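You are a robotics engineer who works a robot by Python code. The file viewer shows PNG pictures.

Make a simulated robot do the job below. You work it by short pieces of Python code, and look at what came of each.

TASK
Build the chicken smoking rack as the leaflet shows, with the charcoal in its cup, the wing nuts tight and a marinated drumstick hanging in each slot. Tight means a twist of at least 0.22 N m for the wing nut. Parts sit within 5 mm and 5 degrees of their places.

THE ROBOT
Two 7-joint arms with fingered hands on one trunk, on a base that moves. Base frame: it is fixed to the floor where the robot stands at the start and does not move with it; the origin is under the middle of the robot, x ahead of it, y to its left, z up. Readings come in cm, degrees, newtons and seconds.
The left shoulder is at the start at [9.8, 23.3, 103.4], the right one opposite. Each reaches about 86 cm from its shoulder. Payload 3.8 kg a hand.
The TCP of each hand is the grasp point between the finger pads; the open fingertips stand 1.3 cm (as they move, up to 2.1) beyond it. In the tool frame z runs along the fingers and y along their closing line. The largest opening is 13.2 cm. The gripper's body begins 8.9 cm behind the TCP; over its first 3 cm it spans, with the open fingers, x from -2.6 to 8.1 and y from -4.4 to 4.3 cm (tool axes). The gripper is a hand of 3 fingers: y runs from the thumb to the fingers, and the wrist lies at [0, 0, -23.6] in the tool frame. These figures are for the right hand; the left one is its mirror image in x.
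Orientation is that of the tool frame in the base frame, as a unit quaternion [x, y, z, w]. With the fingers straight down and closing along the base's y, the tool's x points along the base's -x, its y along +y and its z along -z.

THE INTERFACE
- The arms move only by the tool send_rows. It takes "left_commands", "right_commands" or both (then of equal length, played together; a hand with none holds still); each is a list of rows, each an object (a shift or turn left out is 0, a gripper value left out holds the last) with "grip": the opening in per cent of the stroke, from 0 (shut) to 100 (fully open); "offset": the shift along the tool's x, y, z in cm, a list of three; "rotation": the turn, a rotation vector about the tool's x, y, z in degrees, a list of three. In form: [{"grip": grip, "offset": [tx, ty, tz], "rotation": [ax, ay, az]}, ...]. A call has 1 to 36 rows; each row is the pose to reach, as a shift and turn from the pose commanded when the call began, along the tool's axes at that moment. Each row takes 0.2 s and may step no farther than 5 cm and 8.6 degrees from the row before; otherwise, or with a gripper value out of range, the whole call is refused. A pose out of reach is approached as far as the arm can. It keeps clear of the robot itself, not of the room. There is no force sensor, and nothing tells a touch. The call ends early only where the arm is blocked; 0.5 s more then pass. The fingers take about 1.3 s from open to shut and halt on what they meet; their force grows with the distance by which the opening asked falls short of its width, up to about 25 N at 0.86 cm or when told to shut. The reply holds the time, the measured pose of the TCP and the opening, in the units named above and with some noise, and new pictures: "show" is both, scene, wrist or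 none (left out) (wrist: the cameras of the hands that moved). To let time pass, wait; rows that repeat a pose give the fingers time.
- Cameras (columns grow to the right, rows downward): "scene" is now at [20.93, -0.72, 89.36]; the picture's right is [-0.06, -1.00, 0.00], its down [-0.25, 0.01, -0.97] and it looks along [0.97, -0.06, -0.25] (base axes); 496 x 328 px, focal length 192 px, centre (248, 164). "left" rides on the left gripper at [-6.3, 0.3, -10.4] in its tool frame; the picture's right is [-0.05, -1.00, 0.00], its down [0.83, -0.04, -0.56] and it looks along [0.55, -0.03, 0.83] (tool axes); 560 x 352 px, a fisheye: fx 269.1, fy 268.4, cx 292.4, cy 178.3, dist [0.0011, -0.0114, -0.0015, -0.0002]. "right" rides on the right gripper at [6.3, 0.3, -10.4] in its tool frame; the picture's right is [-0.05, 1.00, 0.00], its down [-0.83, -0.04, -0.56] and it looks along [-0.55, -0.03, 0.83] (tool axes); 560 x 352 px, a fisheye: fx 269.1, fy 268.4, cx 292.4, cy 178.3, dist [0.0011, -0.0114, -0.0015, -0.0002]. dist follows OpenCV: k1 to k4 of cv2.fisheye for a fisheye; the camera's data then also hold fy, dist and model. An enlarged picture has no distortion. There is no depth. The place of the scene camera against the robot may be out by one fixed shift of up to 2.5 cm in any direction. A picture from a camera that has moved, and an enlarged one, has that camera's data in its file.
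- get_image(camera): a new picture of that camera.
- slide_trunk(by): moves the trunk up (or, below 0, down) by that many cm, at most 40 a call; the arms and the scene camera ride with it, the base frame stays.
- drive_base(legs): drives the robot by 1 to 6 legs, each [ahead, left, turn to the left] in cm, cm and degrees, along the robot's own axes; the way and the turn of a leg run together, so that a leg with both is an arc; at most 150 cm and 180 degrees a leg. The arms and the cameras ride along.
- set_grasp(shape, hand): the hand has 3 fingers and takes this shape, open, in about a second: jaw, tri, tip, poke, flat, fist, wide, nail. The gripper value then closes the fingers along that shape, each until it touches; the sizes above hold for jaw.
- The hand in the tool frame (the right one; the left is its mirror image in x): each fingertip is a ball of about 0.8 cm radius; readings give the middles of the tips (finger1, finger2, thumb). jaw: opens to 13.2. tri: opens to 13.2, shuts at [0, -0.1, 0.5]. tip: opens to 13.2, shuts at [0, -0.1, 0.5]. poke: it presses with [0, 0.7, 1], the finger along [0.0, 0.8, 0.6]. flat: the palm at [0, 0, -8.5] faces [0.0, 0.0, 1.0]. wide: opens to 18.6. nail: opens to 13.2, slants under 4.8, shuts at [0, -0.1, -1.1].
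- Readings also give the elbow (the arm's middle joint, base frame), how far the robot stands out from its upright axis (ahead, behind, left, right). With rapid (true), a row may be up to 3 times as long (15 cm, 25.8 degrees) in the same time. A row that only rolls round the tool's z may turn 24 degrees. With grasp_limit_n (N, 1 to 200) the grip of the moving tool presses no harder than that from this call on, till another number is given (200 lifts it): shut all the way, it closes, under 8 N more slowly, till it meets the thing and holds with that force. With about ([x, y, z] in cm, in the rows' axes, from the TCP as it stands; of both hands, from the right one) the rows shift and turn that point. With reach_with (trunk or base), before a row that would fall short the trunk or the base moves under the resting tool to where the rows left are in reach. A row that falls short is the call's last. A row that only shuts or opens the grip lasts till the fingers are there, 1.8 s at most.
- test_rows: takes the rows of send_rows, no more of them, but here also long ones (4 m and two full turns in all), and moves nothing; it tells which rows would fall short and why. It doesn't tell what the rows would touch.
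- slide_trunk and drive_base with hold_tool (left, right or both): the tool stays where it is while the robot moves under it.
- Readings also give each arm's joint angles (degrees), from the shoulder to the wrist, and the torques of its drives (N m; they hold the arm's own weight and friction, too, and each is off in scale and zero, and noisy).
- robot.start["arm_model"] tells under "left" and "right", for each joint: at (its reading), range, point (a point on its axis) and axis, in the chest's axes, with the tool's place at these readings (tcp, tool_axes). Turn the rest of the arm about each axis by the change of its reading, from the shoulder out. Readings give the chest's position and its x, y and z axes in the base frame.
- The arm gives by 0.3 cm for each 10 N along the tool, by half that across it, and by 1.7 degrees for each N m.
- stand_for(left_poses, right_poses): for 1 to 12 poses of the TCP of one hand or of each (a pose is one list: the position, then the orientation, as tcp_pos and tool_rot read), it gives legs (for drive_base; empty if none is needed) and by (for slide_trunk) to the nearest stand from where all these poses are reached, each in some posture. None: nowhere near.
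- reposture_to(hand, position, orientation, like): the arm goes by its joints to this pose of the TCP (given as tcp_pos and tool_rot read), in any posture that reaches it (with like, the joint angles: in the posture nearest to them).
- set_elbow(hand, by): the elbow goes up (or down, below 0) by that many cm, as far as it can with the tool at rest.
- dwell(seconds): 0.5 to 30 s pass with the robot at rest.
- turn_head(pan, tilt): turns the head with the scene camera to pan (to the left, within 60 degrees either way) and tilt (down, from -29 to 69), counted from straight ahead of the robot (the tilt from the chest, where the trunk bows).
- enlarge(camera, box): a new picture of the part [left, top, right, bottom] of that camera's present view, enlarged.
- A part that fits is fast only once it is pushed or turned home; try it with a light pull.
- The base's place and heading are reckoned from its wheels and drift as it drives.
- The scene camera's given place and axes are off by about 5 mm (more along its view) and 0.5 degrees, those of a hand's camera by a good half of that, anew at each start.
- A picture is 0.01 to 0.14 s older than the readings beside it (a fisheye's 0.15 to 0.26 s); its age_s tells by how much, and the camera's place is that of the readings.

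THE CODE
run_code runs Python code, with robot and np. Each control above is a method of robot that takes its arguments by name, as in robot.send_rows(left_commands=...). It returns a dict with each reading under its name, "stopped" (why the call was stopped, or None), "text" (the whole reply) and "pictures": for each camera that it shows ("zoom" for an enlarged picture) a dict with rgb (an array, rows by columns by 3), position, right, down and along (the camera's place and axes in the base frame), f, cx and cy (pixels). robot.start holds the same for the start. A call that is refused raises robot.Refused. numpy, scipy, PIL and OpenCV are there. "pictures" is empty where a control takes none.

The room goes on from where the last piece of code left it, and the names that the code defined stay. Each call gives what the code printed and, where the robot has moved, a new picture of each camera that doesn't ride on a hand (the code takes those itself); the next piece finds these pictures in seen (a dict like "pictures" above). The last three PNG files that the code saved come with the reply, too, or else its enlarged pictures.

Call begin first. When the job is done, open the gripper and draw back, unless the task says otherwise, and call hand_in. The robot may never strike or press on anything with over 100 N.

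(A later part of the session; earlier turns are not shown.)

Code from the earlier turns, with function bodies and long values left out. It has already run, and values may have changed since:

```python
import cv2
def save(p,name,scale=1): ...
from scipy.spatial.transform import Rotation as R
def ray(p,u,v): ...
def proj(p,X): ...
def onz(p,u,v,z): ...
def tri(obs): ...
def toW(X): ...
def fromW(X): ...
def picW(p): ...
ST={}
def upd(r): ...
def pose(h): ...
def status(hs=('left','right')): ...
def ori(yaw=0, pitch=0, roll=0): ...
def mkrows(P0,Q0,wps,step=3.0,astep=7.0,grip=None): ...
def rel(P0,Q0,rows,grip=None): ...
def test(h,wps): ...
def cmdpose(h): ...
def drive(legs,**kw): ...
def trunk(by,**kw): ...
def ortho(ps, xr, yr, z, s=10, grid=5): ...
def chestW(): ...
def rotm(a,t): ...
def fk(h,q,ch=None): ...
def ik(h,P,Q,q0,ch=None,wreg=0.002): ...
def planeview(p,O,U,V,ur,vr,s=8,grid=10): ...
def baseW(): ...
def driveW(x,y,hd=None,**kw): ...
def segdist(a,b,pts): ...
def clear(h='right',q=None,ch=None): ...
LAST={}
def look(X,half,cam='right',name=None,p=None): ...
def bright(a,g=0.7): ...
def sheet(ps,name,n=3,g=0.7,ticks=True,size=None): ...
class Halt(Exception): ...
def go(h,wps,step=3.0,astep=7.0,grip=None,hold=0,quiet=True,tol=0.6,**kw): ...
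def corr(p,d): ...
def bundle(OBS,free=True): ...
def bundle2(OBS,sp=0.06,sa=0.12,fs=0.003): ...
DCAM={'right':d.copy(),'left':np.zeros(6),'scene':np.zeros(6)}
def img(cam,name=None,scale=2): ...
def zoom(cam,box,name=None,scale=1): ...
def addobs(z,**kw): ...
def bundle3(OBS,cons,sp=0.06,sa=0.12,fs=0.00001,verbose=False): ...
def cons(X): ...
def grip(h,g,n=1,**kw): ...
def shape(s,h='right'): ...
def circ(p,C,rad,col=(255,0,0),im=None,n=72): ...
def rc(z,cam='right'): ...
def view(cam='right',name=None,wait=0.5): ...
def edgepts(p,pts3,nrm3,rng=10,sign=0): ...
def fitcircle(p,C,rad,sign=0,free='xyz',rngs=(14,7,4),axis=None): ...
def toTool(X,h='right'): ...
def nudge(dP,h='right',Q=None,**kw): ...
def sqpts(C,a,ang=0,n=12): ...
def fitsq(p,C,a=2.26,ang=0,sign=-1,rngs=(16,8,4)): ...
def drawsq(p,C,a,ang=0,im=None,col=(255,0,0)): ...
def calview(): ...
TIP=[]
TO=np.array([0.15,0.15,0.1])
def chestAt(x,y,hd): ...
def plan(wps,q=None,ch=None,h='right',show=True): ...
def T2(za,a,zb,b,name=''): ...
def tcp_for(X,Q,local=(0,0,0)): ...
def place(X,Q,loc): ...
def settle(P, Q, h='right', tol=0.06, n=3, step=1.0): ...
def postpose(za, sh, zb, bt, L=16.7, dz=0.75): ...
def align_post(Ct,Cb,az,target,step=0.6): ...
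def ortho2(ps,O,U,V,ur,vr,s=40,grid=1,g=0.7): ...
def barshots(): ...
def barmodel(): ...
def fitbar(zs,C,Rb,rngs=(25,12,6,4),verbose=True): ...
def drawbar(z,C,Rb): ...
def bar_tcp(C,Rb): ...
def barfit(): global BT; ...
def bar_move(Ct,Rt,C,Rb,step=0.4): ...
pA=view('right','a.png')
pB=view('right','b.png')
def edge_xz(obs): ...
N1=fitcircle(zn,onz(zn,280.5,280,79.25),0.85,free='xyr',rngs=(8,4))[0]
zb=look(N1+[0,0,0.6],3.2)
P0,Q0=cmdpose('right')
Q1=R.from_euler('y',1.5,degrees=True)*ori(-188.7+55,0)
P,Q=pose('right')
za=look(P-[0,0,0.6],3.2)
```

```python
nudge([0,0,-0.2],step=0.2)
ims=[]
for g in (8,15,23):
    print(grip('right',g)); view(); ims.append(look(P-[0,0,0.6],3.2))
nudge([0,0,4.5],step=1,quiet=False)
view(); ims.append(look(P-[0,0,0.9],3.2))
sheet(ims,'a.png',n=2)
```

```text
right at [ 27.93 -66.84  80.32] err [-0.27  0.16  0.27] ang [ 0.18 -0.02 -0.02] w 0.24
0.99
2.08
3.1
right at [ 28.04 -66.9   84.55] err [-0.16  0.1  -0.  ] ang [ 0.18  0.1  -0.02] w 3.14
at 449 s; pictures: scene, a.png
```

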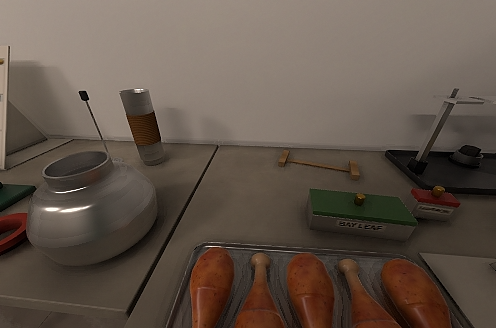

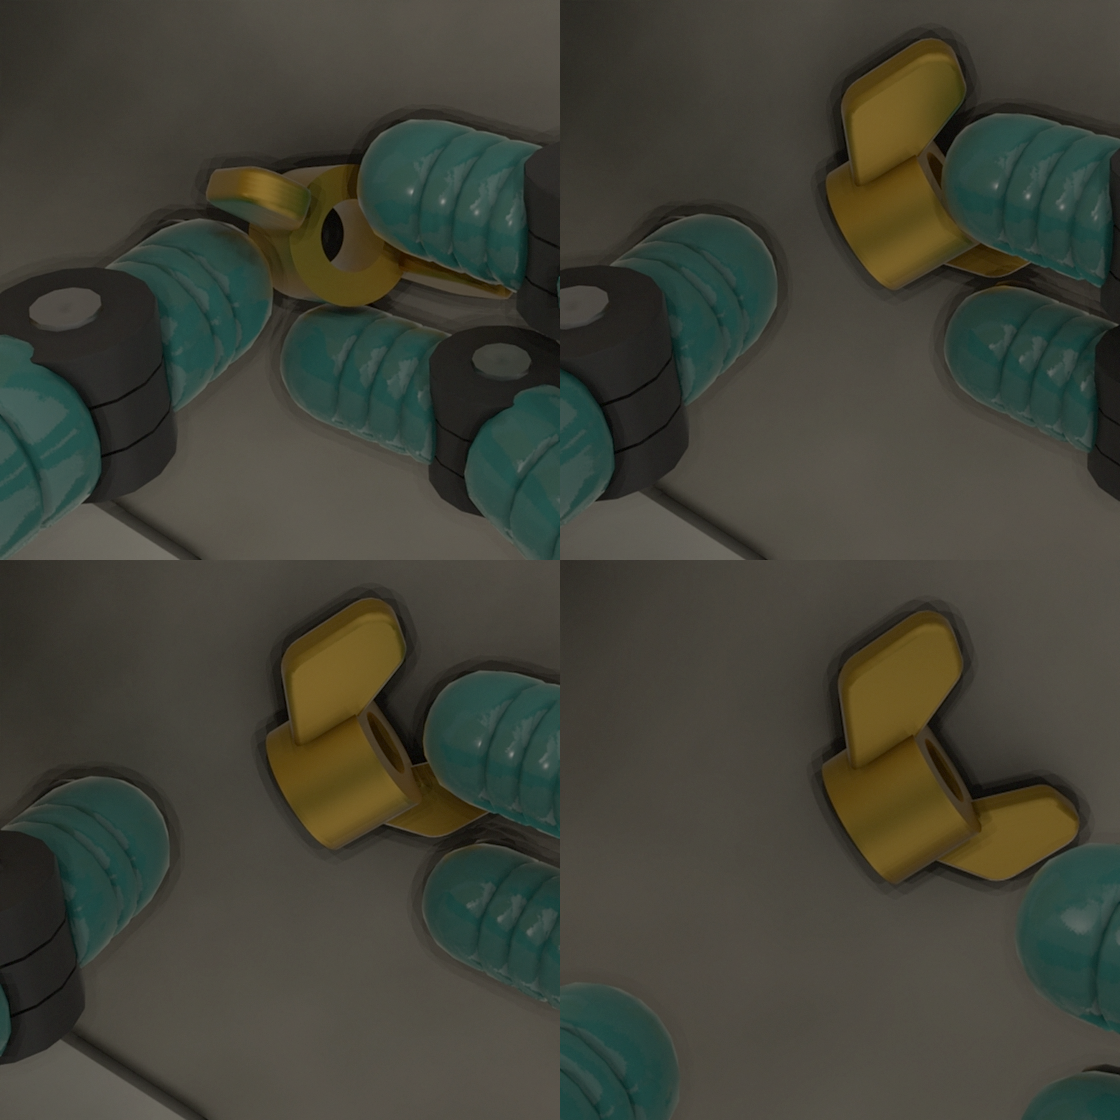

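```python
NL=np.array([28.9,-66.9,79.0])
r=go('right',[([30.3,-67.3,84],ori(-104,0))],quiet=False); print(clear())
view('right','a.png'); zA=look(NL,2.3)
r=go('right',[([30.3,-66,85],ori(-170,0))],quiet=False)
view('right'); zB=look(NL,2.3)
r=go('right',[([30.3,-67,85],ori(-30,0))],quiet=False); print(clear())
view('right'); zC=look(NL,2.3)
sheet([zA,zB,zC],'b.png',g=0.55)
```

```text
right at [ 30.17 -67.21  83.99] err [-0.13  0.09 -0.01] ang [-0.02  0.11  0.18] w 3.14
[19.69  6.6   7.5  13.79]
right at [ 30.21 -65.69  85.06] err [-0.09  0.31  0.06] ang [-0.    0.   -0.02] w 3.14
right at [ 30.17 -66.96  85.1 ] err [-0.13  0.04  0.1 ] ang [-0.07 -0.09  0.22] w 3.14
[20.08  6.87  7.36  7.19]
at 459 s; pictures: scene, a.png, b.png
```

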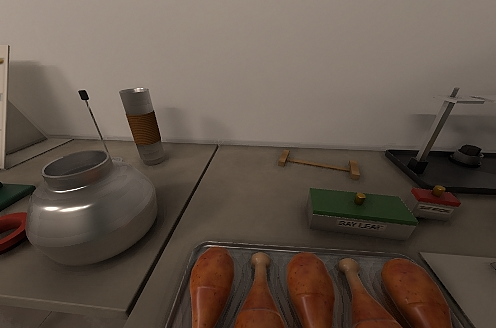

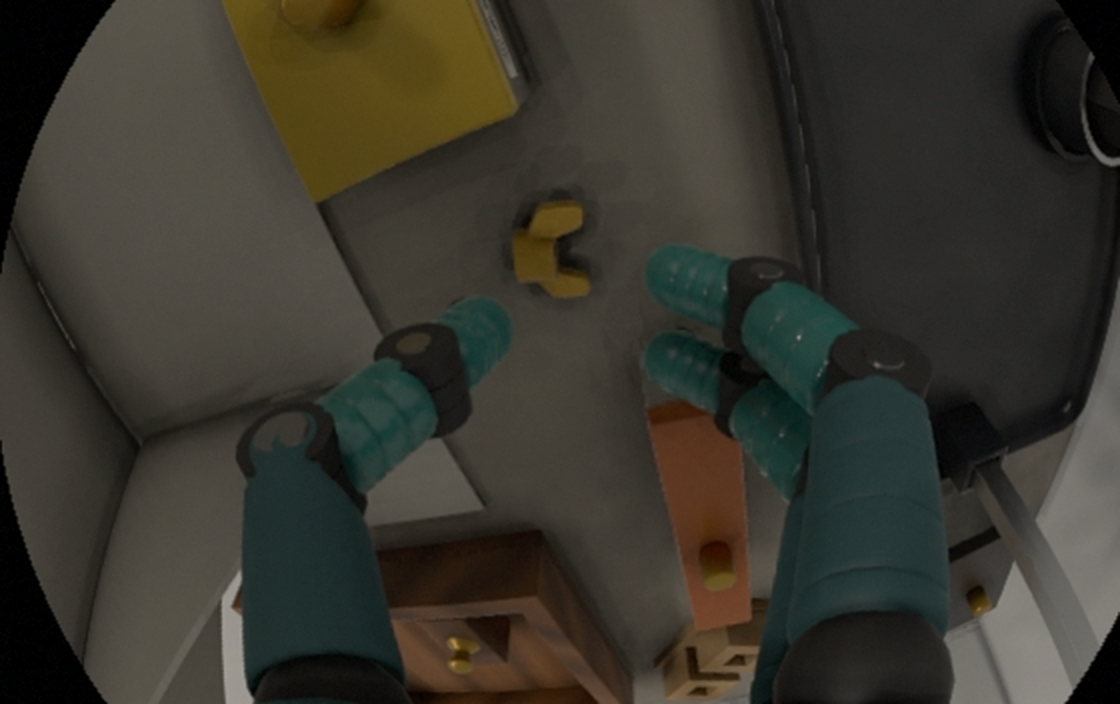

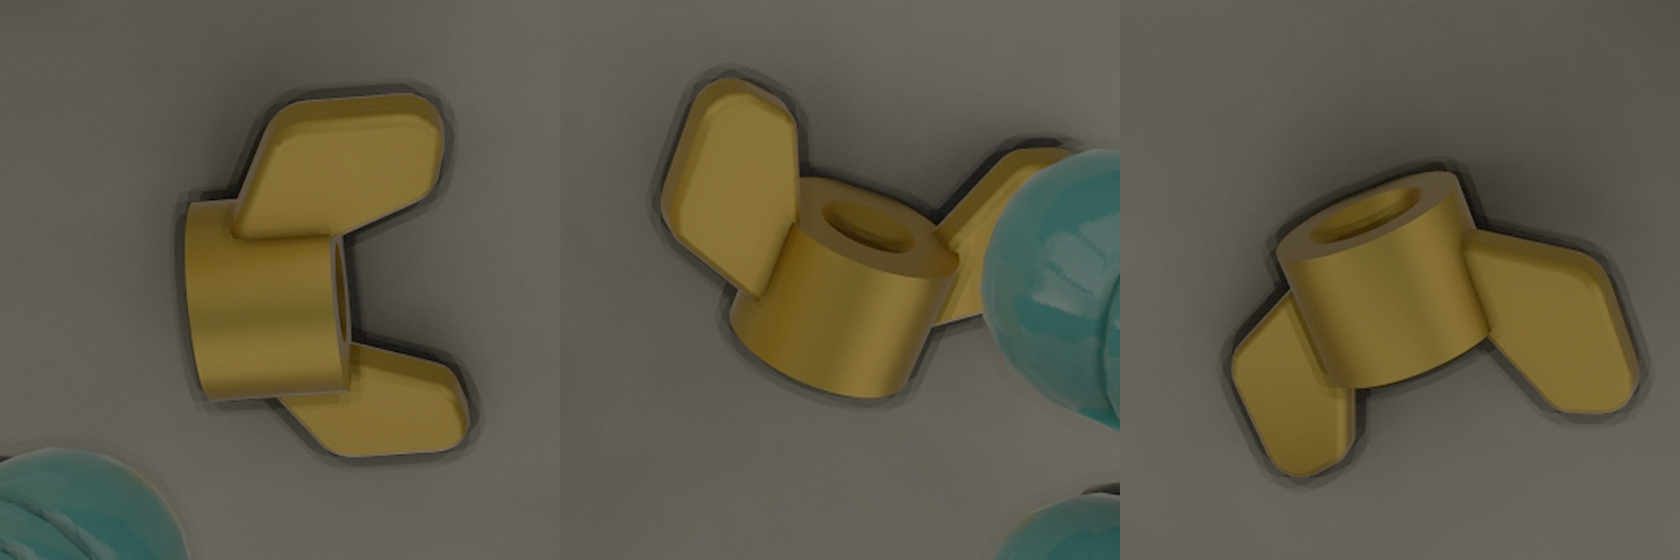

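```python
nb_=T2(zA,(197,301),zC,(1367,216),'base'); nt_=T2(zA,(341,295),zB,(868,227),'top'); print(np.linalg.norm(nt_-nb_))
for zz in (78.8,78.9,79.0):
    a,b=onz(zA,197,301,zz),onz(zA,341,295,zz); print(a,b,np.linalg.norm(a-b),np.degrees(np.arctan2(*(b-a)[1::-1])),onz(zC,1367-1120,216,zz),onz(zB,868-560,227,zz))
T2(zA,(425,120),zB,(735,88),'high wing'); T2(zA,(425,120),zC,(1625,400),'high wing');T2(zA,(462,432),zC,(1297,468),'low wing')
```

```text
base [ 28.16 -66.75  79.05] [0.03, 0.03]
top [ 29.3  -67.16  78.65] [0.03, 0.03]
1.2760339449146902
[ 28.09 -66.81  78.8 ] [ 29.3  -67.13  78.8 ] 1.2515315258463213 -14.525948798485553 [ 28.22 -66.83  78.8 ] [ 29.39 -67.12  78.8 ]
[ 28.12 -66.78  78.9 ] [ 29.32 -67.09  78.9 ] 1.243542183733944 -14.525948798485885 [ 28.2  -66.81  78.9 ] [ 29.44 -67.11  78.9 ]
[ 28.14 -66.74  79.  ] [ 29.34 -67.05  79.  ] 1.23555284162157 -14.525948798486175 [ 28.18 -66.79  79.  ] [ 29.48 -67.1   79.  ]
high wing [ 30.48 -65.85  78.81] [0.03, 0.03]
high wing [ 30.55 -65.66  79.63] [0.04, 0.04]
low wing [ 29.87 -68.84  78.48] [0.02, 0.02]
at 459 s; pictures: none, as the robot has not moved
```

```python
PIV=np.array([28.15,-66.78,78.04]); AZ=-14.5
def thumb_tcp(s,z,Q,PIV,AZ,tip):
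    a=np.array([np.cos(np.radians(AZ)),np.sin(np.radians(AZ)),0])
    return PIV+s*a+np.array([0,0,z])-Q.apply(np.array(tip)+[0.08,0.15,0.1])
Qt=ori(AZ-90,0); tip=ST['right_fingertips'][2]; print(tip); tip=[0,tip[1],0.38]
r=go('right',[(thumb_tcp(-0.33,6.5,Qt,PIV,AZ,tip),Qt),(thumb_tcp(-0.33,3.6,Qt,PIV,AZ,tip),Qt)],step=1.5)
settle(thumb_tcp(-0.33,2.7,Qt,PIV,AZ,tip),Qt,tol=0.07,step=0.4); print(clear())
view(); z1=look(PIV+[0,0,1.5],3)
def ballov(z,im=None):
    P,Q=pose('right'); im=bright(z['rgb'],0.55).copy() if im is None else im
    for t in ST['right_fingertips']:
        Xw=P+Q.apply(np.array(t)+[0.08,0.15,0.1]); dv=Xw-z['position']; dv/=np.linalg.norm(dv)
        tt=np.linspace(0,2*np.pi,24,endpoint=False); U=R.align_vectors([dv],[[0,0,1]])[0].apply(np.stack([np.cos(tt),np.sin(tt),0*tt],1))
        for u,v in proj(z,Xw+0.8*U): cv2.circle(im,(int(u),int(v)),1,(255,0,0),-1)
    return im
save(ballov(z1),'a.png',1.3)
```

```text
[-0.07, -2.54, 0.42]
right at [ 30.01 -67.35  81.29] err [-0.25  0.16  0.07] ang [-0.11 -0.02 -0.09] w 3.14
right at [ 30.05 -67.24  81.26] err [-0.16  0.27 -0.01] ang [0.   0.   0.01] w 3.14
settled [ 30.05 -67.24  81.26] err [-0.08  0.13  0.04] ang [0.   0.   0.01]
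[18.8   5.19  7.28 15.08]
at 465 s; pictures: scene, a.png
```

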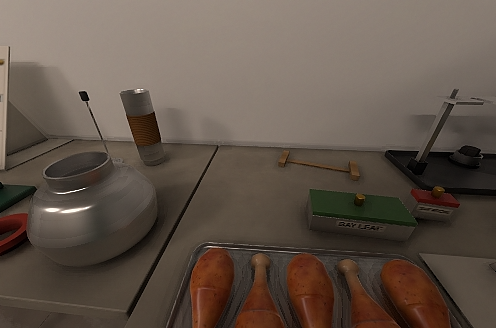

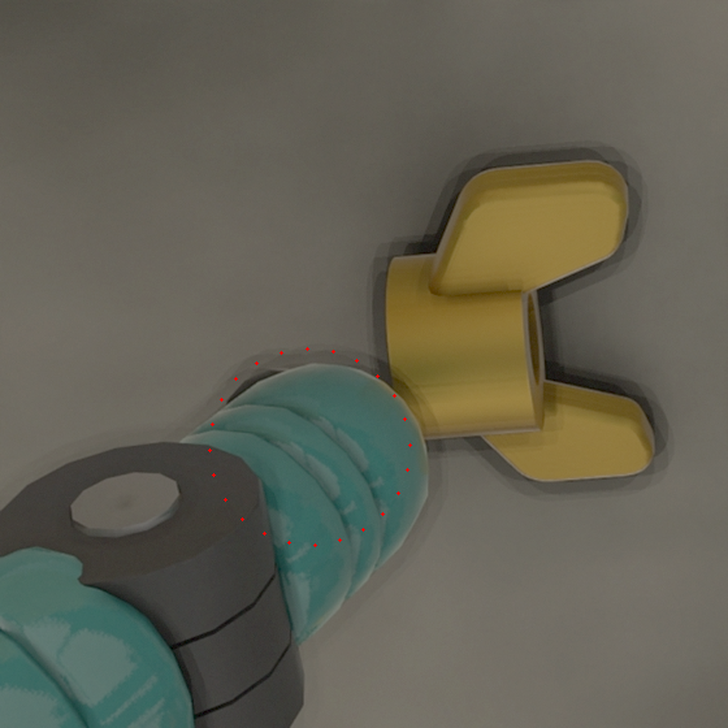

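```python
print(toTool(z1['raw']['position']),toTool(LAST['right']['raw']['position']))
for i in range(4):
    view(); z1=look(PIV+[0,0,1.5],3); P,Q=pose('right')
    Rc=np.stack([z1['raw'][k] for k in('right','down','along')],1)
    print(P,toTool(z1['raw']['position']),toTool(LAST['right']['raw']['position']),(Q.inv().as_matrix()@Rc).round(3).tolist(),ST['right_fingertips'])
for g,i,t,z,P,Q in TIP[::3]: print(Q.inv().apply(z['raw']['position']-P), z['position']-z['raw']['position'])
save(ballov(z1),'a.png',1.3)
```

```text
[  6.1    0.39 -10.35] [  6.1    0.39 -10.35]
[ 30.04 -67.25  81.26] [  6.1    0.39 -10.35] [  6.1    0.39 -10.35] [[-0.052, -0.829, -0.556], [0.999, -0.043, -0.029], [-0.0, -0.557, 0.83]] [[1.16, 2.26, 0.46], [-1.24, 2.32, 0.48], [-0.07, -2.54, 0.42]]
[ 30.05 -67.24  81.26] [  6.09   0.39 -10.35] [  6.09   0.39 -10.35] [[-0.052, -0.83, -0.556], [0.999, -0.043, -0.029], [-0.0, -0.557, 0.831]] [[1.16, 2.26, 0.46], [-1.24, 2.32, 0.48], [-0.07, -2.54, 0.42]]
[ 30.05 -67.24  81.26] [  6.1    0.39 -10.35] [  6.1    0.39 -10.35] [[-0.052, -0.83, -0.556], [0.999, -0.043, -0.029], [-0.0, -0.557, 0.831]] [[1.16, 2.26, 0.46], [-1.24, 2.32, 0.48], [-0.07, -2.54, 0.42]]
[ 30.05 -67.24  81.26] [  6.09   0.39 -10.35] [  6.09   0.39 -10.35] [[-0.052, -0.83, -0.556], [0.999, -0.043, -0.029], [-0.0, -0.557, 0.831]] [[1.16, 2.26, 0.46], [-1.24, 2.32, 0.48], [-0.07, -2.54, 0.42]]
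[  6.39   0.43 -10.35] [-0.16  0.15  0.04]
[  6.4    0.44 -10.35] [-0.16  0.15  0.04]
[  6.4    0.44 -10.36] [-0.16  0.15  0.04]
at 467 s; pictures: scene, a.png
```

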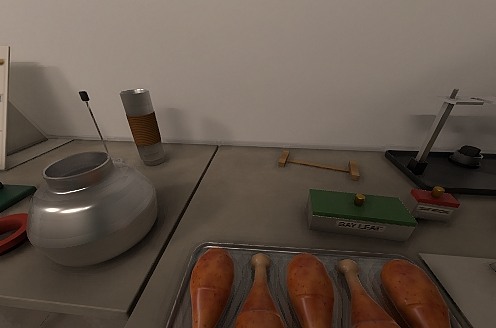

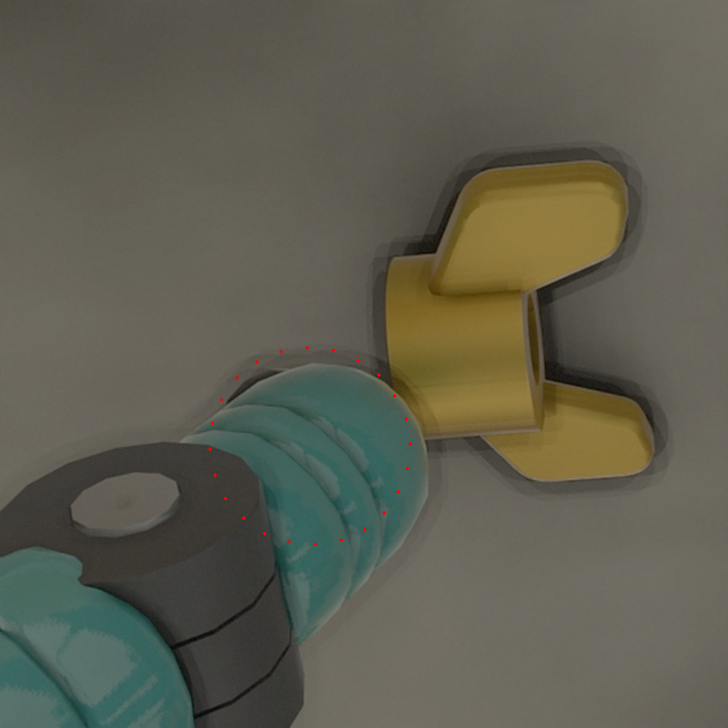

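```python
status()
print(Qt, tip, PIV, AZ, TO)
```

```text
t 466.7 base [-18.59 -20.39] 34.7 chest [-20.25 -21.64 118.32] trunk [-48.0, 0.1]
left [-30.22  30.61 110.1 ] x [ 0.49 -0.71  0.5 ] y [-0.82 -0.57 -0.  ] z [ 0.29 -0.41 -0.87] w 13.19 jaw
   q [84.1, 135.8, -84.5, 106.3, -39.6, 92.5, -11.9] elbow [-55.82  16.88 131.21] tq [-0.45, 2.41, 6.21, -2.65, 0.26, 0.19, 0.14]
right [ 30.05 -67.24  81.26] x [0.25 0.97 0.  ] y [ 0.97 -0.25  0.  ] z [ 0.  0. -1.] w 3.14 jaw
   q [62.8, 117.2, -118.8, 95.9, 122.9, -33.2, 17.0] elbow [ 12.6  -65.62 129.19] tq [2.4, 9.12, 2.21, -2.42, -0.09, -0.03, 0.0]
Rotation.from_matrix(array([[ 0.25,  0.97,  0.  ],
                            [ 0.97, -0.25,  0.  ],
                            [ 0.  ,  0.  , -1.  ]])) [0, -2.54, 0.38] [ 28.15 -66.78  78.04] -14.5 [0.15 0.15 0.1 ]
at 467 s; pictures: none, as the robot has not moved
```

```python
p=view('right','a0')
z=look([28.6,-66.8,79.3],4.0,name='a1')
save(ballov(z),'a2')
print(ST['right_fingertips'])
```

```text
Traceback (most recent call last):
  File "code117", line 1, in <module>
    p=view('right','a0')
  File "code36", line 5, in view
    LAST[cam]=img(cam,name); return LAST[cam]
              ~~~^^^^^^^^^^
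  File "code24", line 5, in img
    if name: save(bright(p['rgb'],0.8),name,scale)
             ~~~~^^^^^^^^^^^^^^^^^^^^^^^^^^^^^^^^^
  File "code2", line 7, in save
    im.save(name)
    ~~~~~~~^^^^^^
ValueError: unknown file extension:
at 467 s; pictures: scene
```

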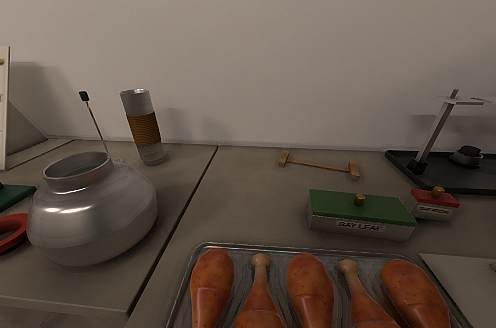

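```python
p=view('right','a0.png')
z=look([28.6,-66.8,79.3],4.0)
save(ballov(z),'a2.png')
print(ST['right_fingertips'])
```

```text
[[1.16, 2.26, 0.46], [-1.24, 2.32, 0.48], [-0.07, -2.54, 0.42]]
at 468 s; pictures: scene, a0.png, a2.png
```

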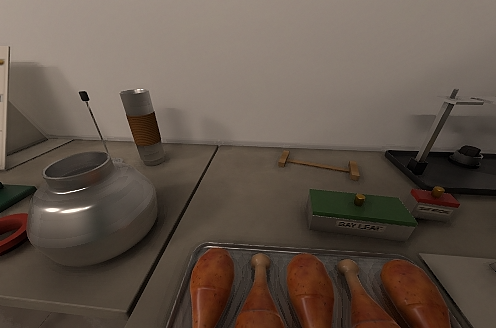

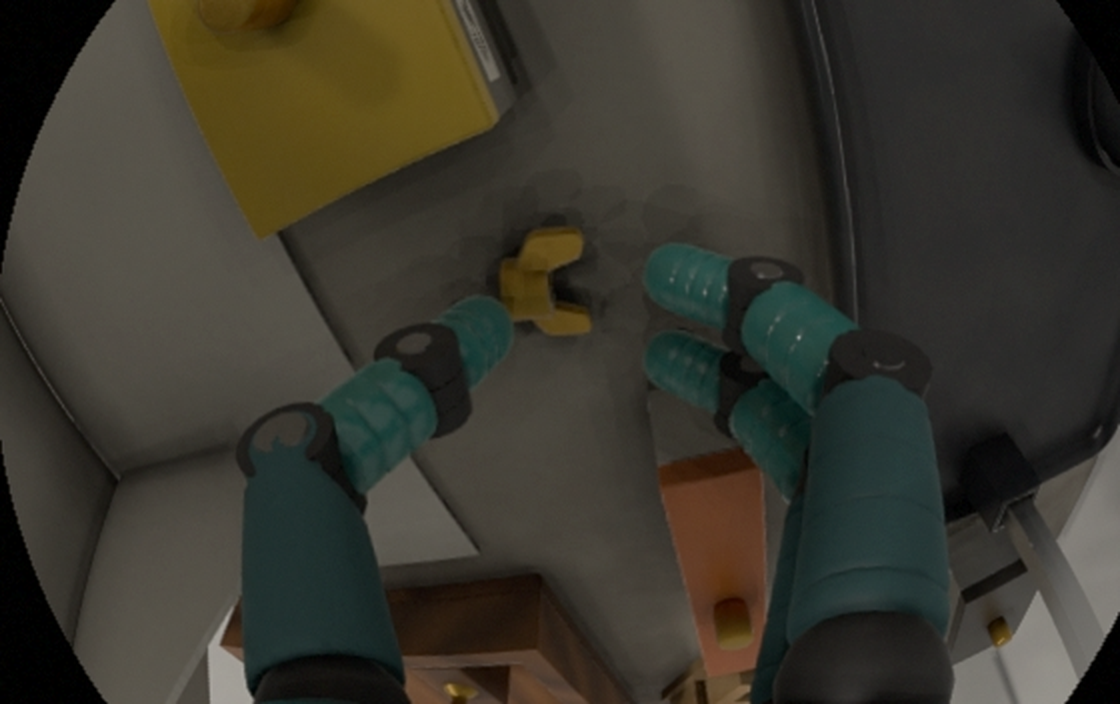

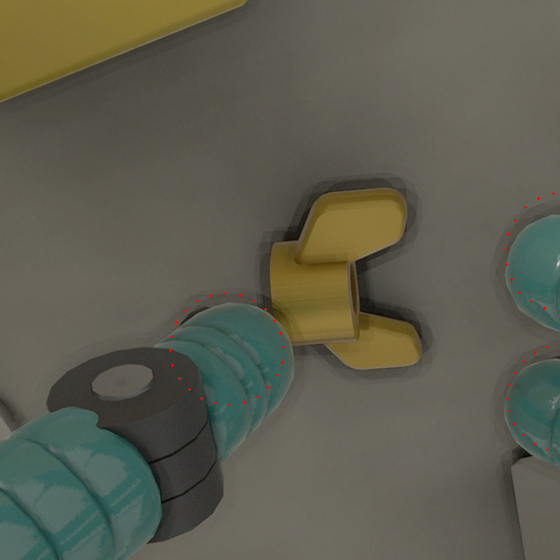

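```python
def thumb_true():
    p=LAST['right']; P,Q=pose('right')
    return p['raw']['position']+Q.apply(np.array(ST['right_fingertips'][2])+TO-np.array([6.40,0.44,-10.35]))
a=np.array([np.cos(np.radians(AZ)),np.sin(np.radians(AZ)),0]); b=np.array([-a[1],a[0],0])
def rep():
    X=thumb_true()-PIV; print('thumb s,lat,z',round(X@a,2),round(X@b,2),round(X[2],2),'tq',ST['right_joint torques'][:4])
rep()
zs=[]
for s,zz in [(-0.33,2.45),(-0.38,2.28),(-0.65,2.2)]:
    go('right',[(thumb_tcp(s,zz,Qt,PIV,AZ,tip)+0.05*b,Qt)],step=0.1,hold=1)
    view(); rep(); zs.append(look([28.3,-66.8,79.3],3.0))
sheet(zs,'s.png')
```

```text
thumb s,lat,z -0.49 -0.2 2.7 tq [2.45, 8.92, 2.53, -1.99]
thumb s,lat,z -0.62 -0.06 2.5 tq [2.37, 9.16, 2.48, -2.32]
thumb s,lat,z -0.71 -0.06 2.27 tq [2.58, 9.42, 2.38, -2.12]
thumb s,lat,z -0.93 0.02 2.3 tq [2.22, 8.75, 2.55, -2.13]
at 472 s; pictures: scene, s.png
```

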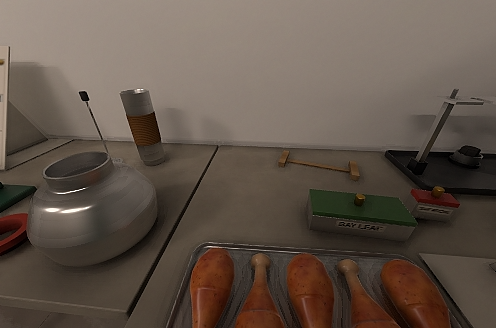

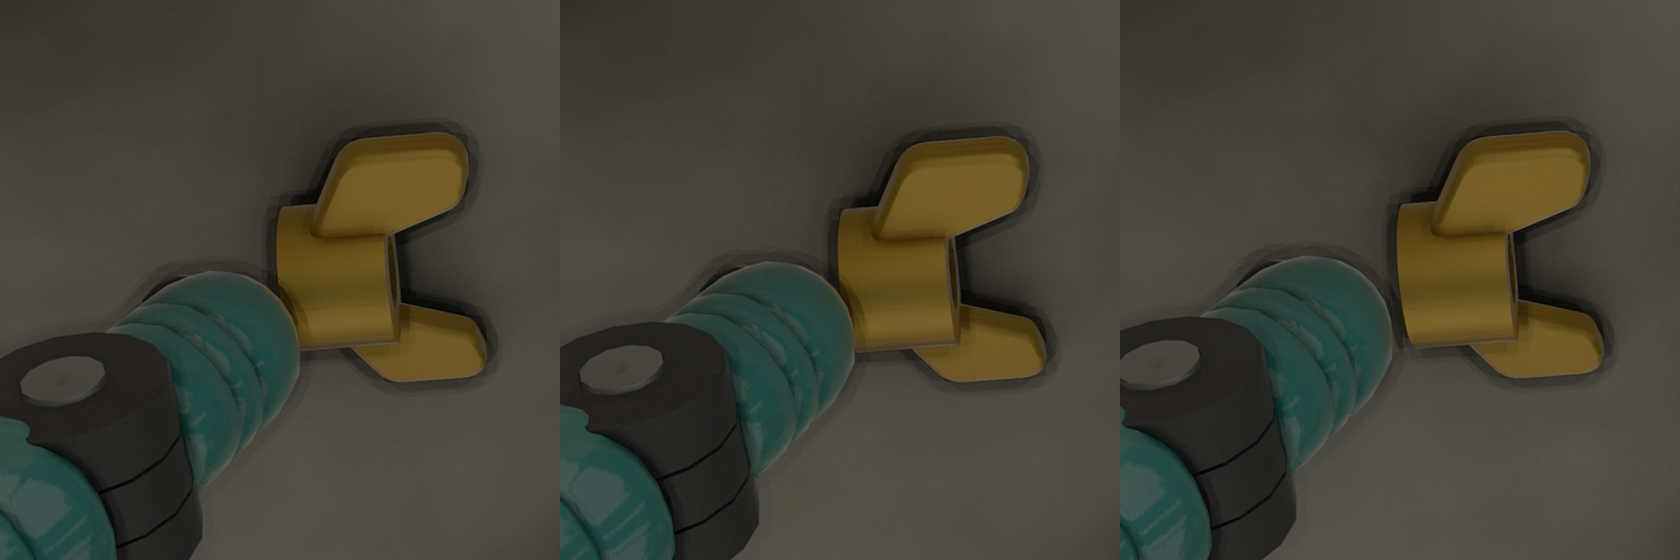

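```python
zs=[]
def th(s,zz,lat=0.05,step=0.1,show=True):
    go('right',[(thumb_tcp(s,zz,Qt,PIV,AZ,tip)+lat*b,Qt)],step=step,hold=1)
    if show:
        view(); rep(); zs.append(look([28.0,-66.8,79.3],3.0))
th(-0.65,2.8,step=0.3,show=False)
th(0.1,2.8,step=0.3)
th(0.1,2.45)
th(0.1,2.28)
sheet(zs,'s.png')
```

```text
right at [ 29.61 -67.    81.17] err [-0.22  0.25 -0.15] ang [0.   0.   0.01] w 3.14
thumb s,lat,z -0.16 0.0 2.87 tq [2.37, 8.88, 2.21, -2.61]
thumb s,lat,z -0.37 -0.08 2.54 tq [2.58, 9.57, 2.44, -2.21]
thumb s,lat,z -0.15 0.11 2.42 tq [2.6, 9.33, 2.38, -2.3]
at 477 s; pictures: scene, s.png
```

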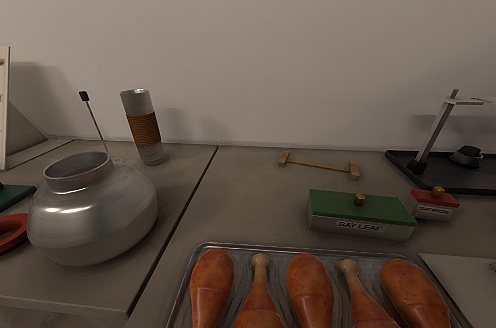

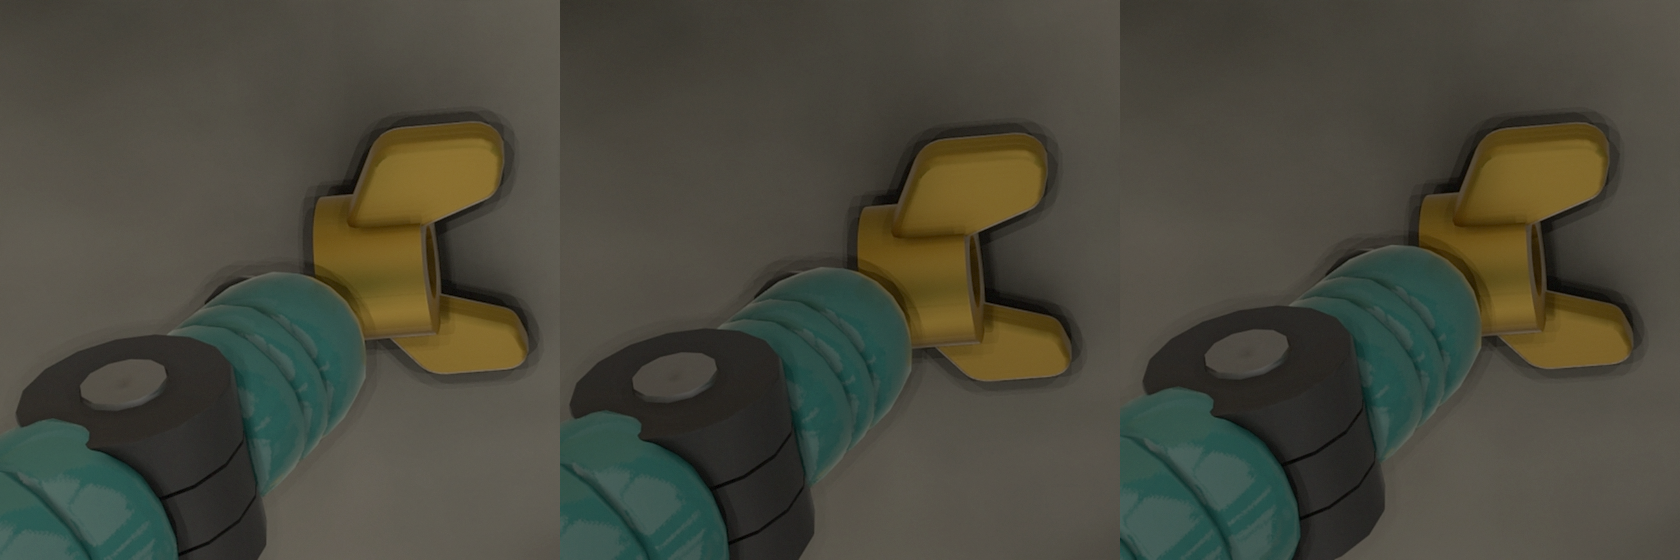

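```python
zs=[]
th(0.05,2.15)
th(-0.3,2.1)
th(-0.6,2.03)
sheet(zs,'s.png'); print(ST['right_fingertips'])
```

```text
right at [ 30.33 -67.18  80.76] err [-0.17  0.24  0.09] ang [0.   0.   0.01] w 3.04
thumb s,lat,z -0.14 0.1 2.09 tq [2.59, 8.62, 2.21, -1.93]
thumb s,lat,z -0.54 -0.1 2.21 tq [2.27, 8.58, 2.12, -2.11]
thumb s,lat,z -0.78 0.15 1.97 tq [2.11, 8.54, 2.28, -2.29]
[[1.16, 2.26, 0.46], [-1.24, 2.32, 0.48], [0.02, -2.37, 0.44]]
at 483 s; pictures: scene, s.png
```

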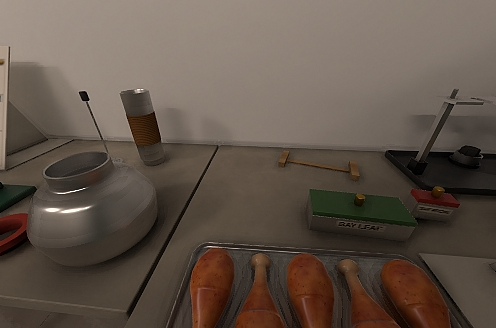

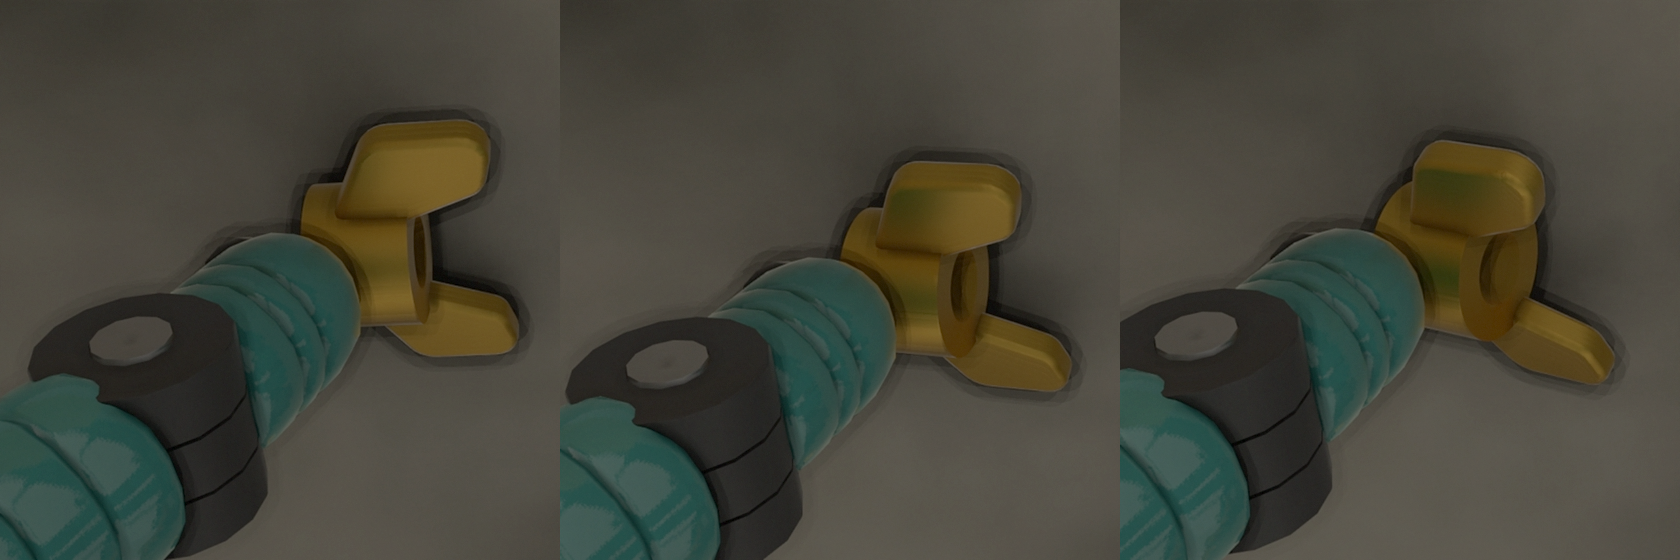

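```python
zs=[]
th(-0.95,1.92)
th(-1.3,1.76)
th(-1.65,1.55)
sheet(zs,'s.png'); print(ST['right_fingertips'])
```

```text
thumb s,lat,z -1.12 0.17 1.88 tq [2.56, 8.96, 2.32, -2.13]
thumb s,lat,z -1.46 0.06 1.81 tq [2.33, 9.64, 1.78, -1.87]
thumb s,lat,z -1.77 -0.06 1.59 tq [2.68, 9.39, 2.02, -2.3]
[[1.16, 2.26, 0.46], [-1.24, 2.32, 0.48], [0.02, -2.37, 0.44]]
at 488 s; pictures: scene, s.png
```

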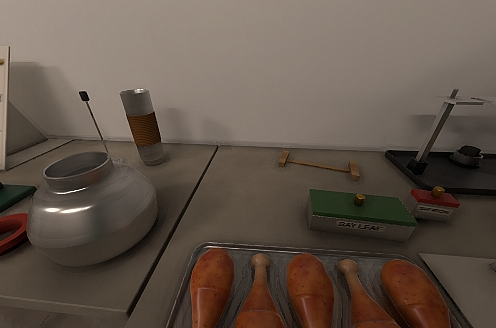

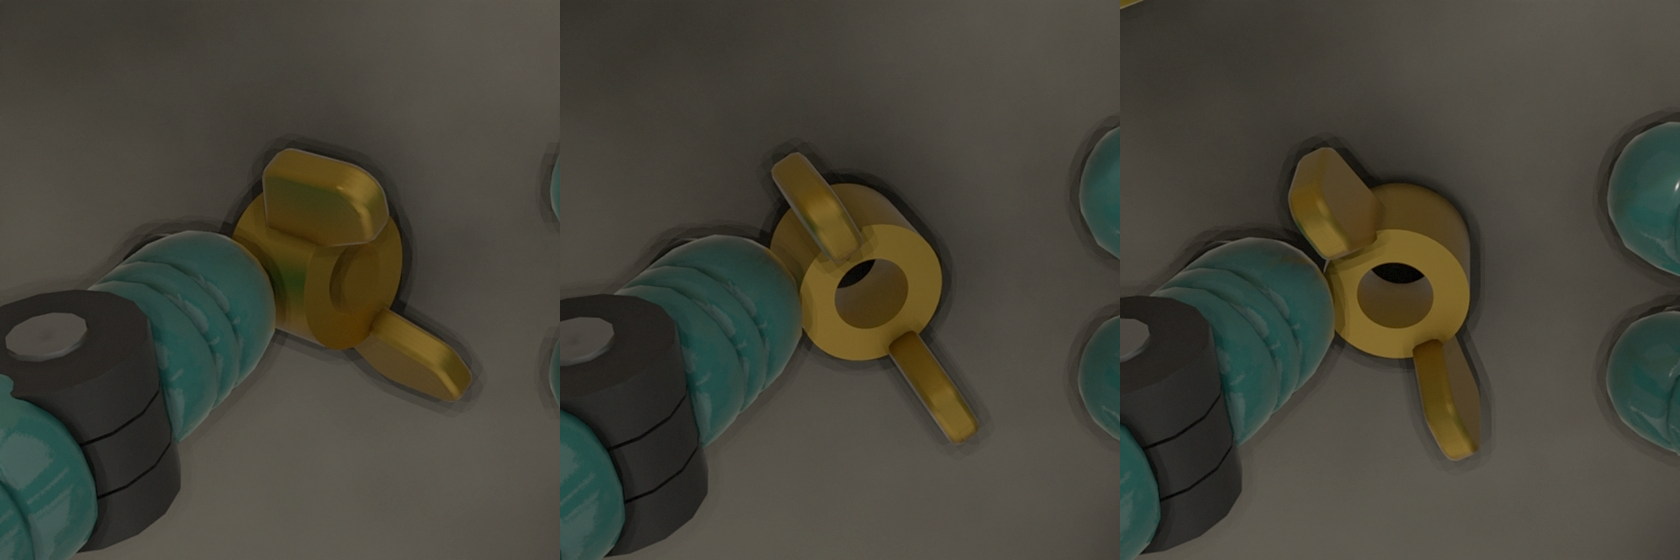

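```python
zs=[]
th(-2.3,1.6,step=0.2)
th(-2.3,3.5,step=0.6,show=False)
P,Q=pose('right')
go('right',[(np.array([27.9,-66.7,82.5]),Qt)],step=0.8,hold=1)
view('right','a0.png'); zs.append(look([27.7,-66.7,79.0],2.6))
zA=zs[-1]
sheet(zs,'s.png',n=2)
```

```text
thumb s,lat,z -2.36 0.1 1.59 tq [2.26, 9.47, 2.3, -2.05]
at 492 s; pictures: scene, a0.png, s.png
```

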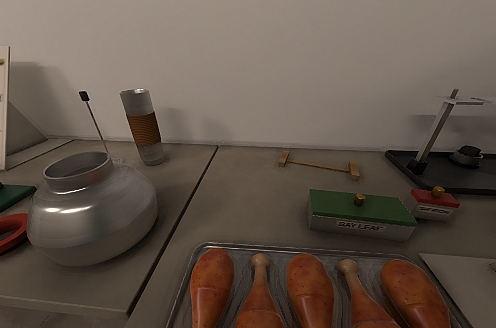

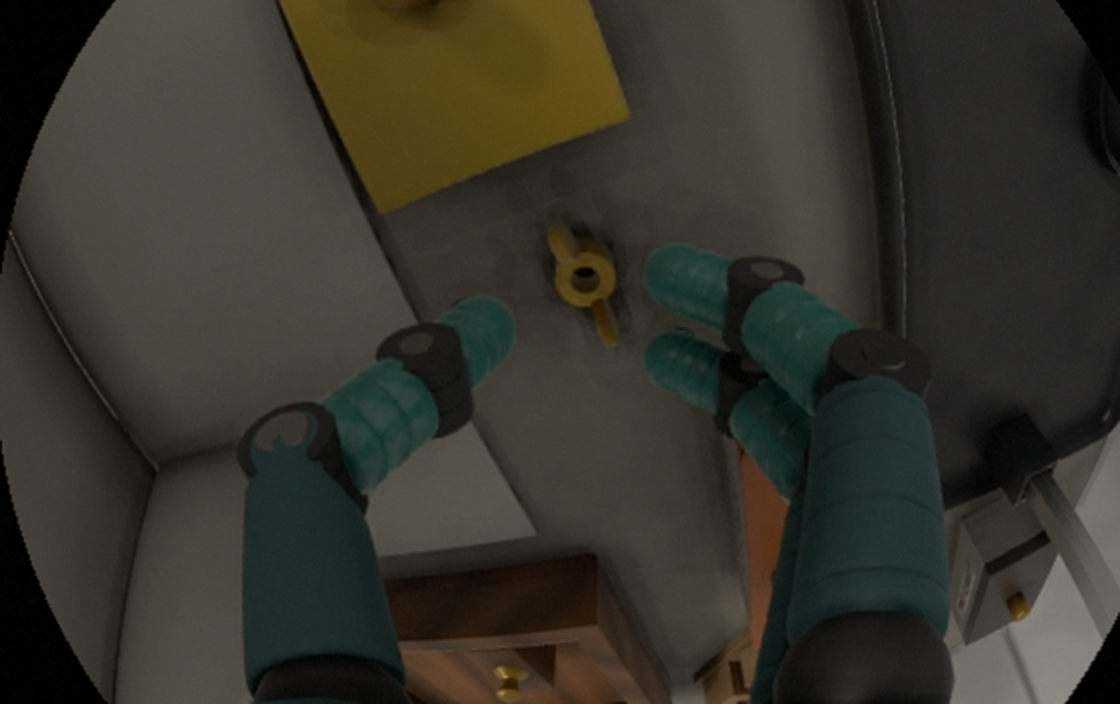

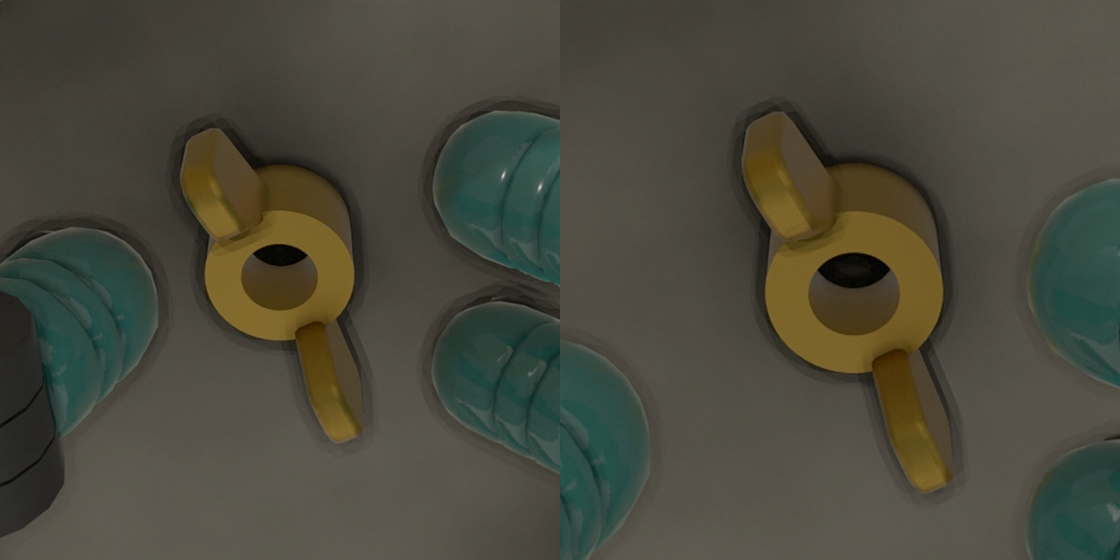

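```python
C=onz(zA,294,294,79.29)
C1,r1,e1=fitcircle(zA,C,0.43,free='xyr'); C2,r2,e2=fitcircle(zA,C,0.845,free='xyr')
print(C1,r1,e1,C2,r2,e2)
w1=onz(zA,247,235,79.29); w2=onz(zA,331,355,79.29); w3=onz(zA,205,160,80.1); w4=onz(zA,372,485,80.1)
print(np.degrees(np.arctan2(*(w1-w2)[1::-1])),np.degrees(np.arctan2(*(w3-w4)[1::-1])),(w3+w4)/2,np.linalg.norm(w3-w4))
im=circ(zA,C1,r1); im=circ(zA,C2,r2,im=im); save(im,'s.png')
print(toTool(C1))
```

```text
[ 27.82 -66.67  79.29] 0.4315632472587844 0.018780775487288737 [ 27.82 -66.67  79.29] 0.8379202676685235 0.17963923263839074
104.74036565507309 97.0678914924565 [ 27.82 -66.66  80.1 ] 3.5855418278444295
[-0.11 -0.06  3.18]
at 492 s; pictures: s.png
```

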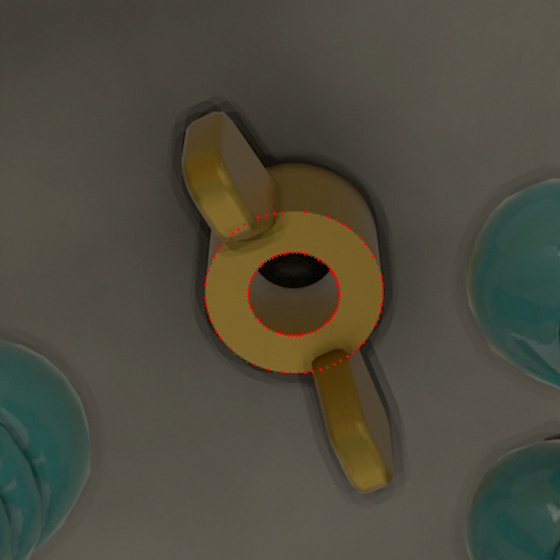

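```python
N1=np.array([27.82,-66.67,78.04]); Qn=ori(-82,0)
def nutov(z,B,az,im=None,ax=None):
    # wire model of the nut with base centre B, wings along azimuth az
    im=bright(z['rgb'],0.6).copy() if im is None else im
    Rn=R.from_euler('z',az,degrees=True) if ax is None else ax
    t=np.linspace(0,2*np.pi,48,endpoint=False); U=np.stack([np.cos(t),np.sin(t),0*t],1)
    pts=[0.43*U+[0,0,1.25],0.845*U+[0,0,1.25]]
    prof=[(0.8,0.35),(1.85,0.85),(1.85,2.1),(1.3,2.1),(0.6,1.25)]
    for sg in (1,-1):
        for yy in (0.21,-0.21):
            for (r0,z0),(r1,z1) in zip(prof[:-1],prof[1:]):
                k=np.linspace(0,1,8)[:,None]; pts.append((1-k)*np.array([sg*r0,yy,z0])+k*np.array([sg*r1,yy,z1]))
    for u,v in proj(z,B+Rn.apply(np.vstack(pts))): cv2.circle(im,(int(round(u-.5)),int(round(v-.5))),1,(255,0,0),-1)
    return im
LN=np.array([-0.04,0.17,0.46+1.05])
T=tcp_for(N1,Qn,LN); print(T)
go('right',[(T+[0,0,2.8],Qn)],step=1,astep=5,hold=1)
zs=[]
view(); z=look(N1+[0,0,1],2.6); zs.append(nutov(z,N1,98))
C1,r1,e1=fitcircle(z,N1+[0,0,1.25],0.43,free='xyr'); print(C1,r1,toTool(C1))
settle(T+[0,0,0.8],Qn,step=0.5)
view(); z=look(N1+[0,0,1],2.6); zs.append(ballov(z,nutov(z,N1,98)))
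C1,r1,e1=fitcircle(z,N1+[0,0,1.25],0.43,free='xyr'); print(C1,r1,toTool(C1))
sheet(zs,'s.png',n=2,g=1)
```

```text
[ 27.52 -66.82  79.65]
[ 27.78 -66.65  79.29] 0.38546301555832624 [-0.03  0.44  3.22]
settled [ 27.62 -66.79  80.54] err [0.1  0.03 0.09] ang [0.   0.   0.16]
[ 27.87 -66.71  79.29] 0.43297593499850257 [0.05 0.26 1.25]
at 497 s; pictures: scene, s.png
```

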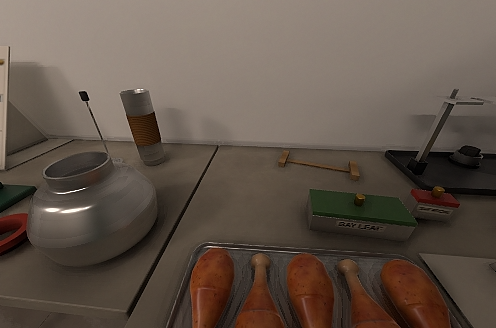

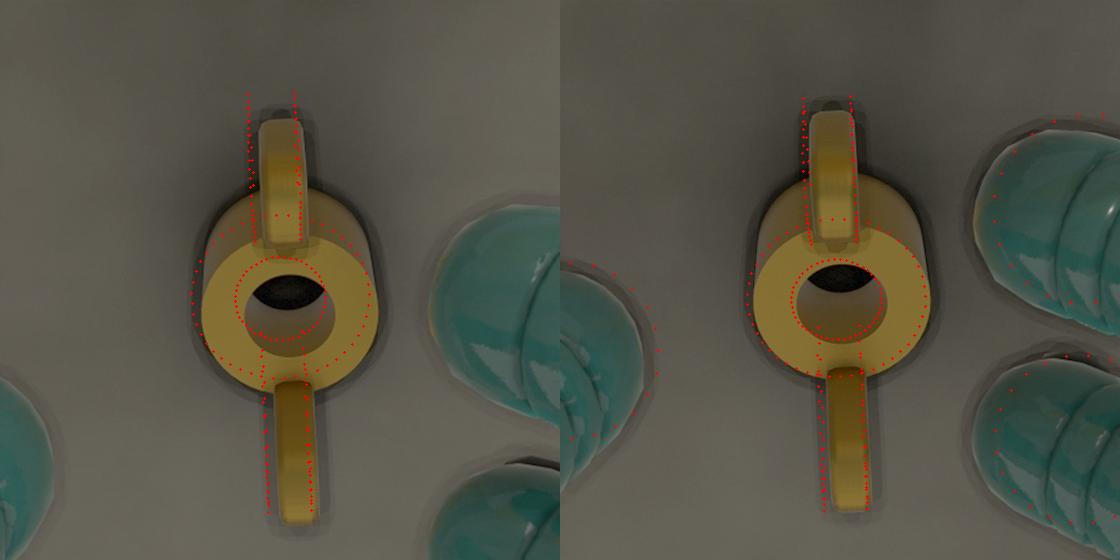

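```python
print(DCAM['right'])
L=[];Cc=[];Qs=[];TQ=[]
for i in range(12):
    r=robot.get_image(camera='right')
    if i==0: print([k for k in r])
    if 'right_tcp_pos' in r:
        upd(r); P,Q=pose('right'); L.append(P); Qs.append((Q*Qn.inv()).as_rotvec()); TQ.append(ST['right_joint torques'])
    p=picW(r['pictures']['right']); Cc.append(Q.inv().apply(p['position']-P))
L=np.array(L);Cc=np.array(Cc)
if len(L): print(L.mean(0),L.std(0),np.degrees(np.std(Qs,0)),np.std(TQ,0))
print(Cc.mean(0),Cc.std(0)); print(cmdpose('right')[0])
```

```text
[ 0.14 -0.12 -0.13 -0.09  0.02  0.24]
['stopped', 'text', 'taken', 'pictures']
[ 5.65 -2.58 -8.89] [0. 0. 0.]
[ 27.67 -66.91  80.47]
at 497 s; pictures: none, as the robot has not moved
```

```python
L=[];Cc=[];Qs=[];TQ=[];Ps=[];AX=[];J=[]
for i in range(12):
    upd(robot.dwell(seconds=0.5)); P,Q=pose('right'); L.append(P); Qs.append((Q*Qn.inv()).as_rotvec()); TQ.append(ST['right_joint torques']); J.append(ST['right_joint angles'])
    p=picW(robot.get_image(camera='right')['pictures']['right']); Ps.append(p['position']); AX.append([Q.inv().apply(p[k]) for k in('right','down','along')])
L=np.array(L);Ps=np.array(Ps)
np.set_printoptions(precision=3,suppress=True)
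print('tcp',L.mean(0),L.std(0),'ang',np.degrees(np.std(Qs,0)),'tq',np.std(TQ,0),'J',np.std(J,0))
print('cam',Ps.mean(0),Ps.std(0),'in tool',Qn.inv().apply(Ps.mean(0)-L.mean(0)),Qn.inv().apply(Ps-L).std(0))
print(np.mean(AX,0),np.std(AX,0).max())
np.set_printoptions(precision=2,suppress=True)
```

```text
tcp [ 27.624 -66.795  80.54 ] [0.004 0.003 0.   ] ang [0. 0. 0.] tq [0.148 0.201 0.115 0.143 0.022 0.031 0.014] J [0. 0. 0. 0. 0. 0. 0.]
cam [ 26.935 -60.554  90.86 ] [0.004 0.003 0.   ] in tool [  6.276   0.186 -10.32 ] [0.002 0.004 0.   ]
[[-0.049  0.999 -0.   ]
 [-0.831 -0.041 -0.556]
 [-0.555 -0.027  0.832]] 5.118776060220834e-05
at 503 s; pictures: scene
```

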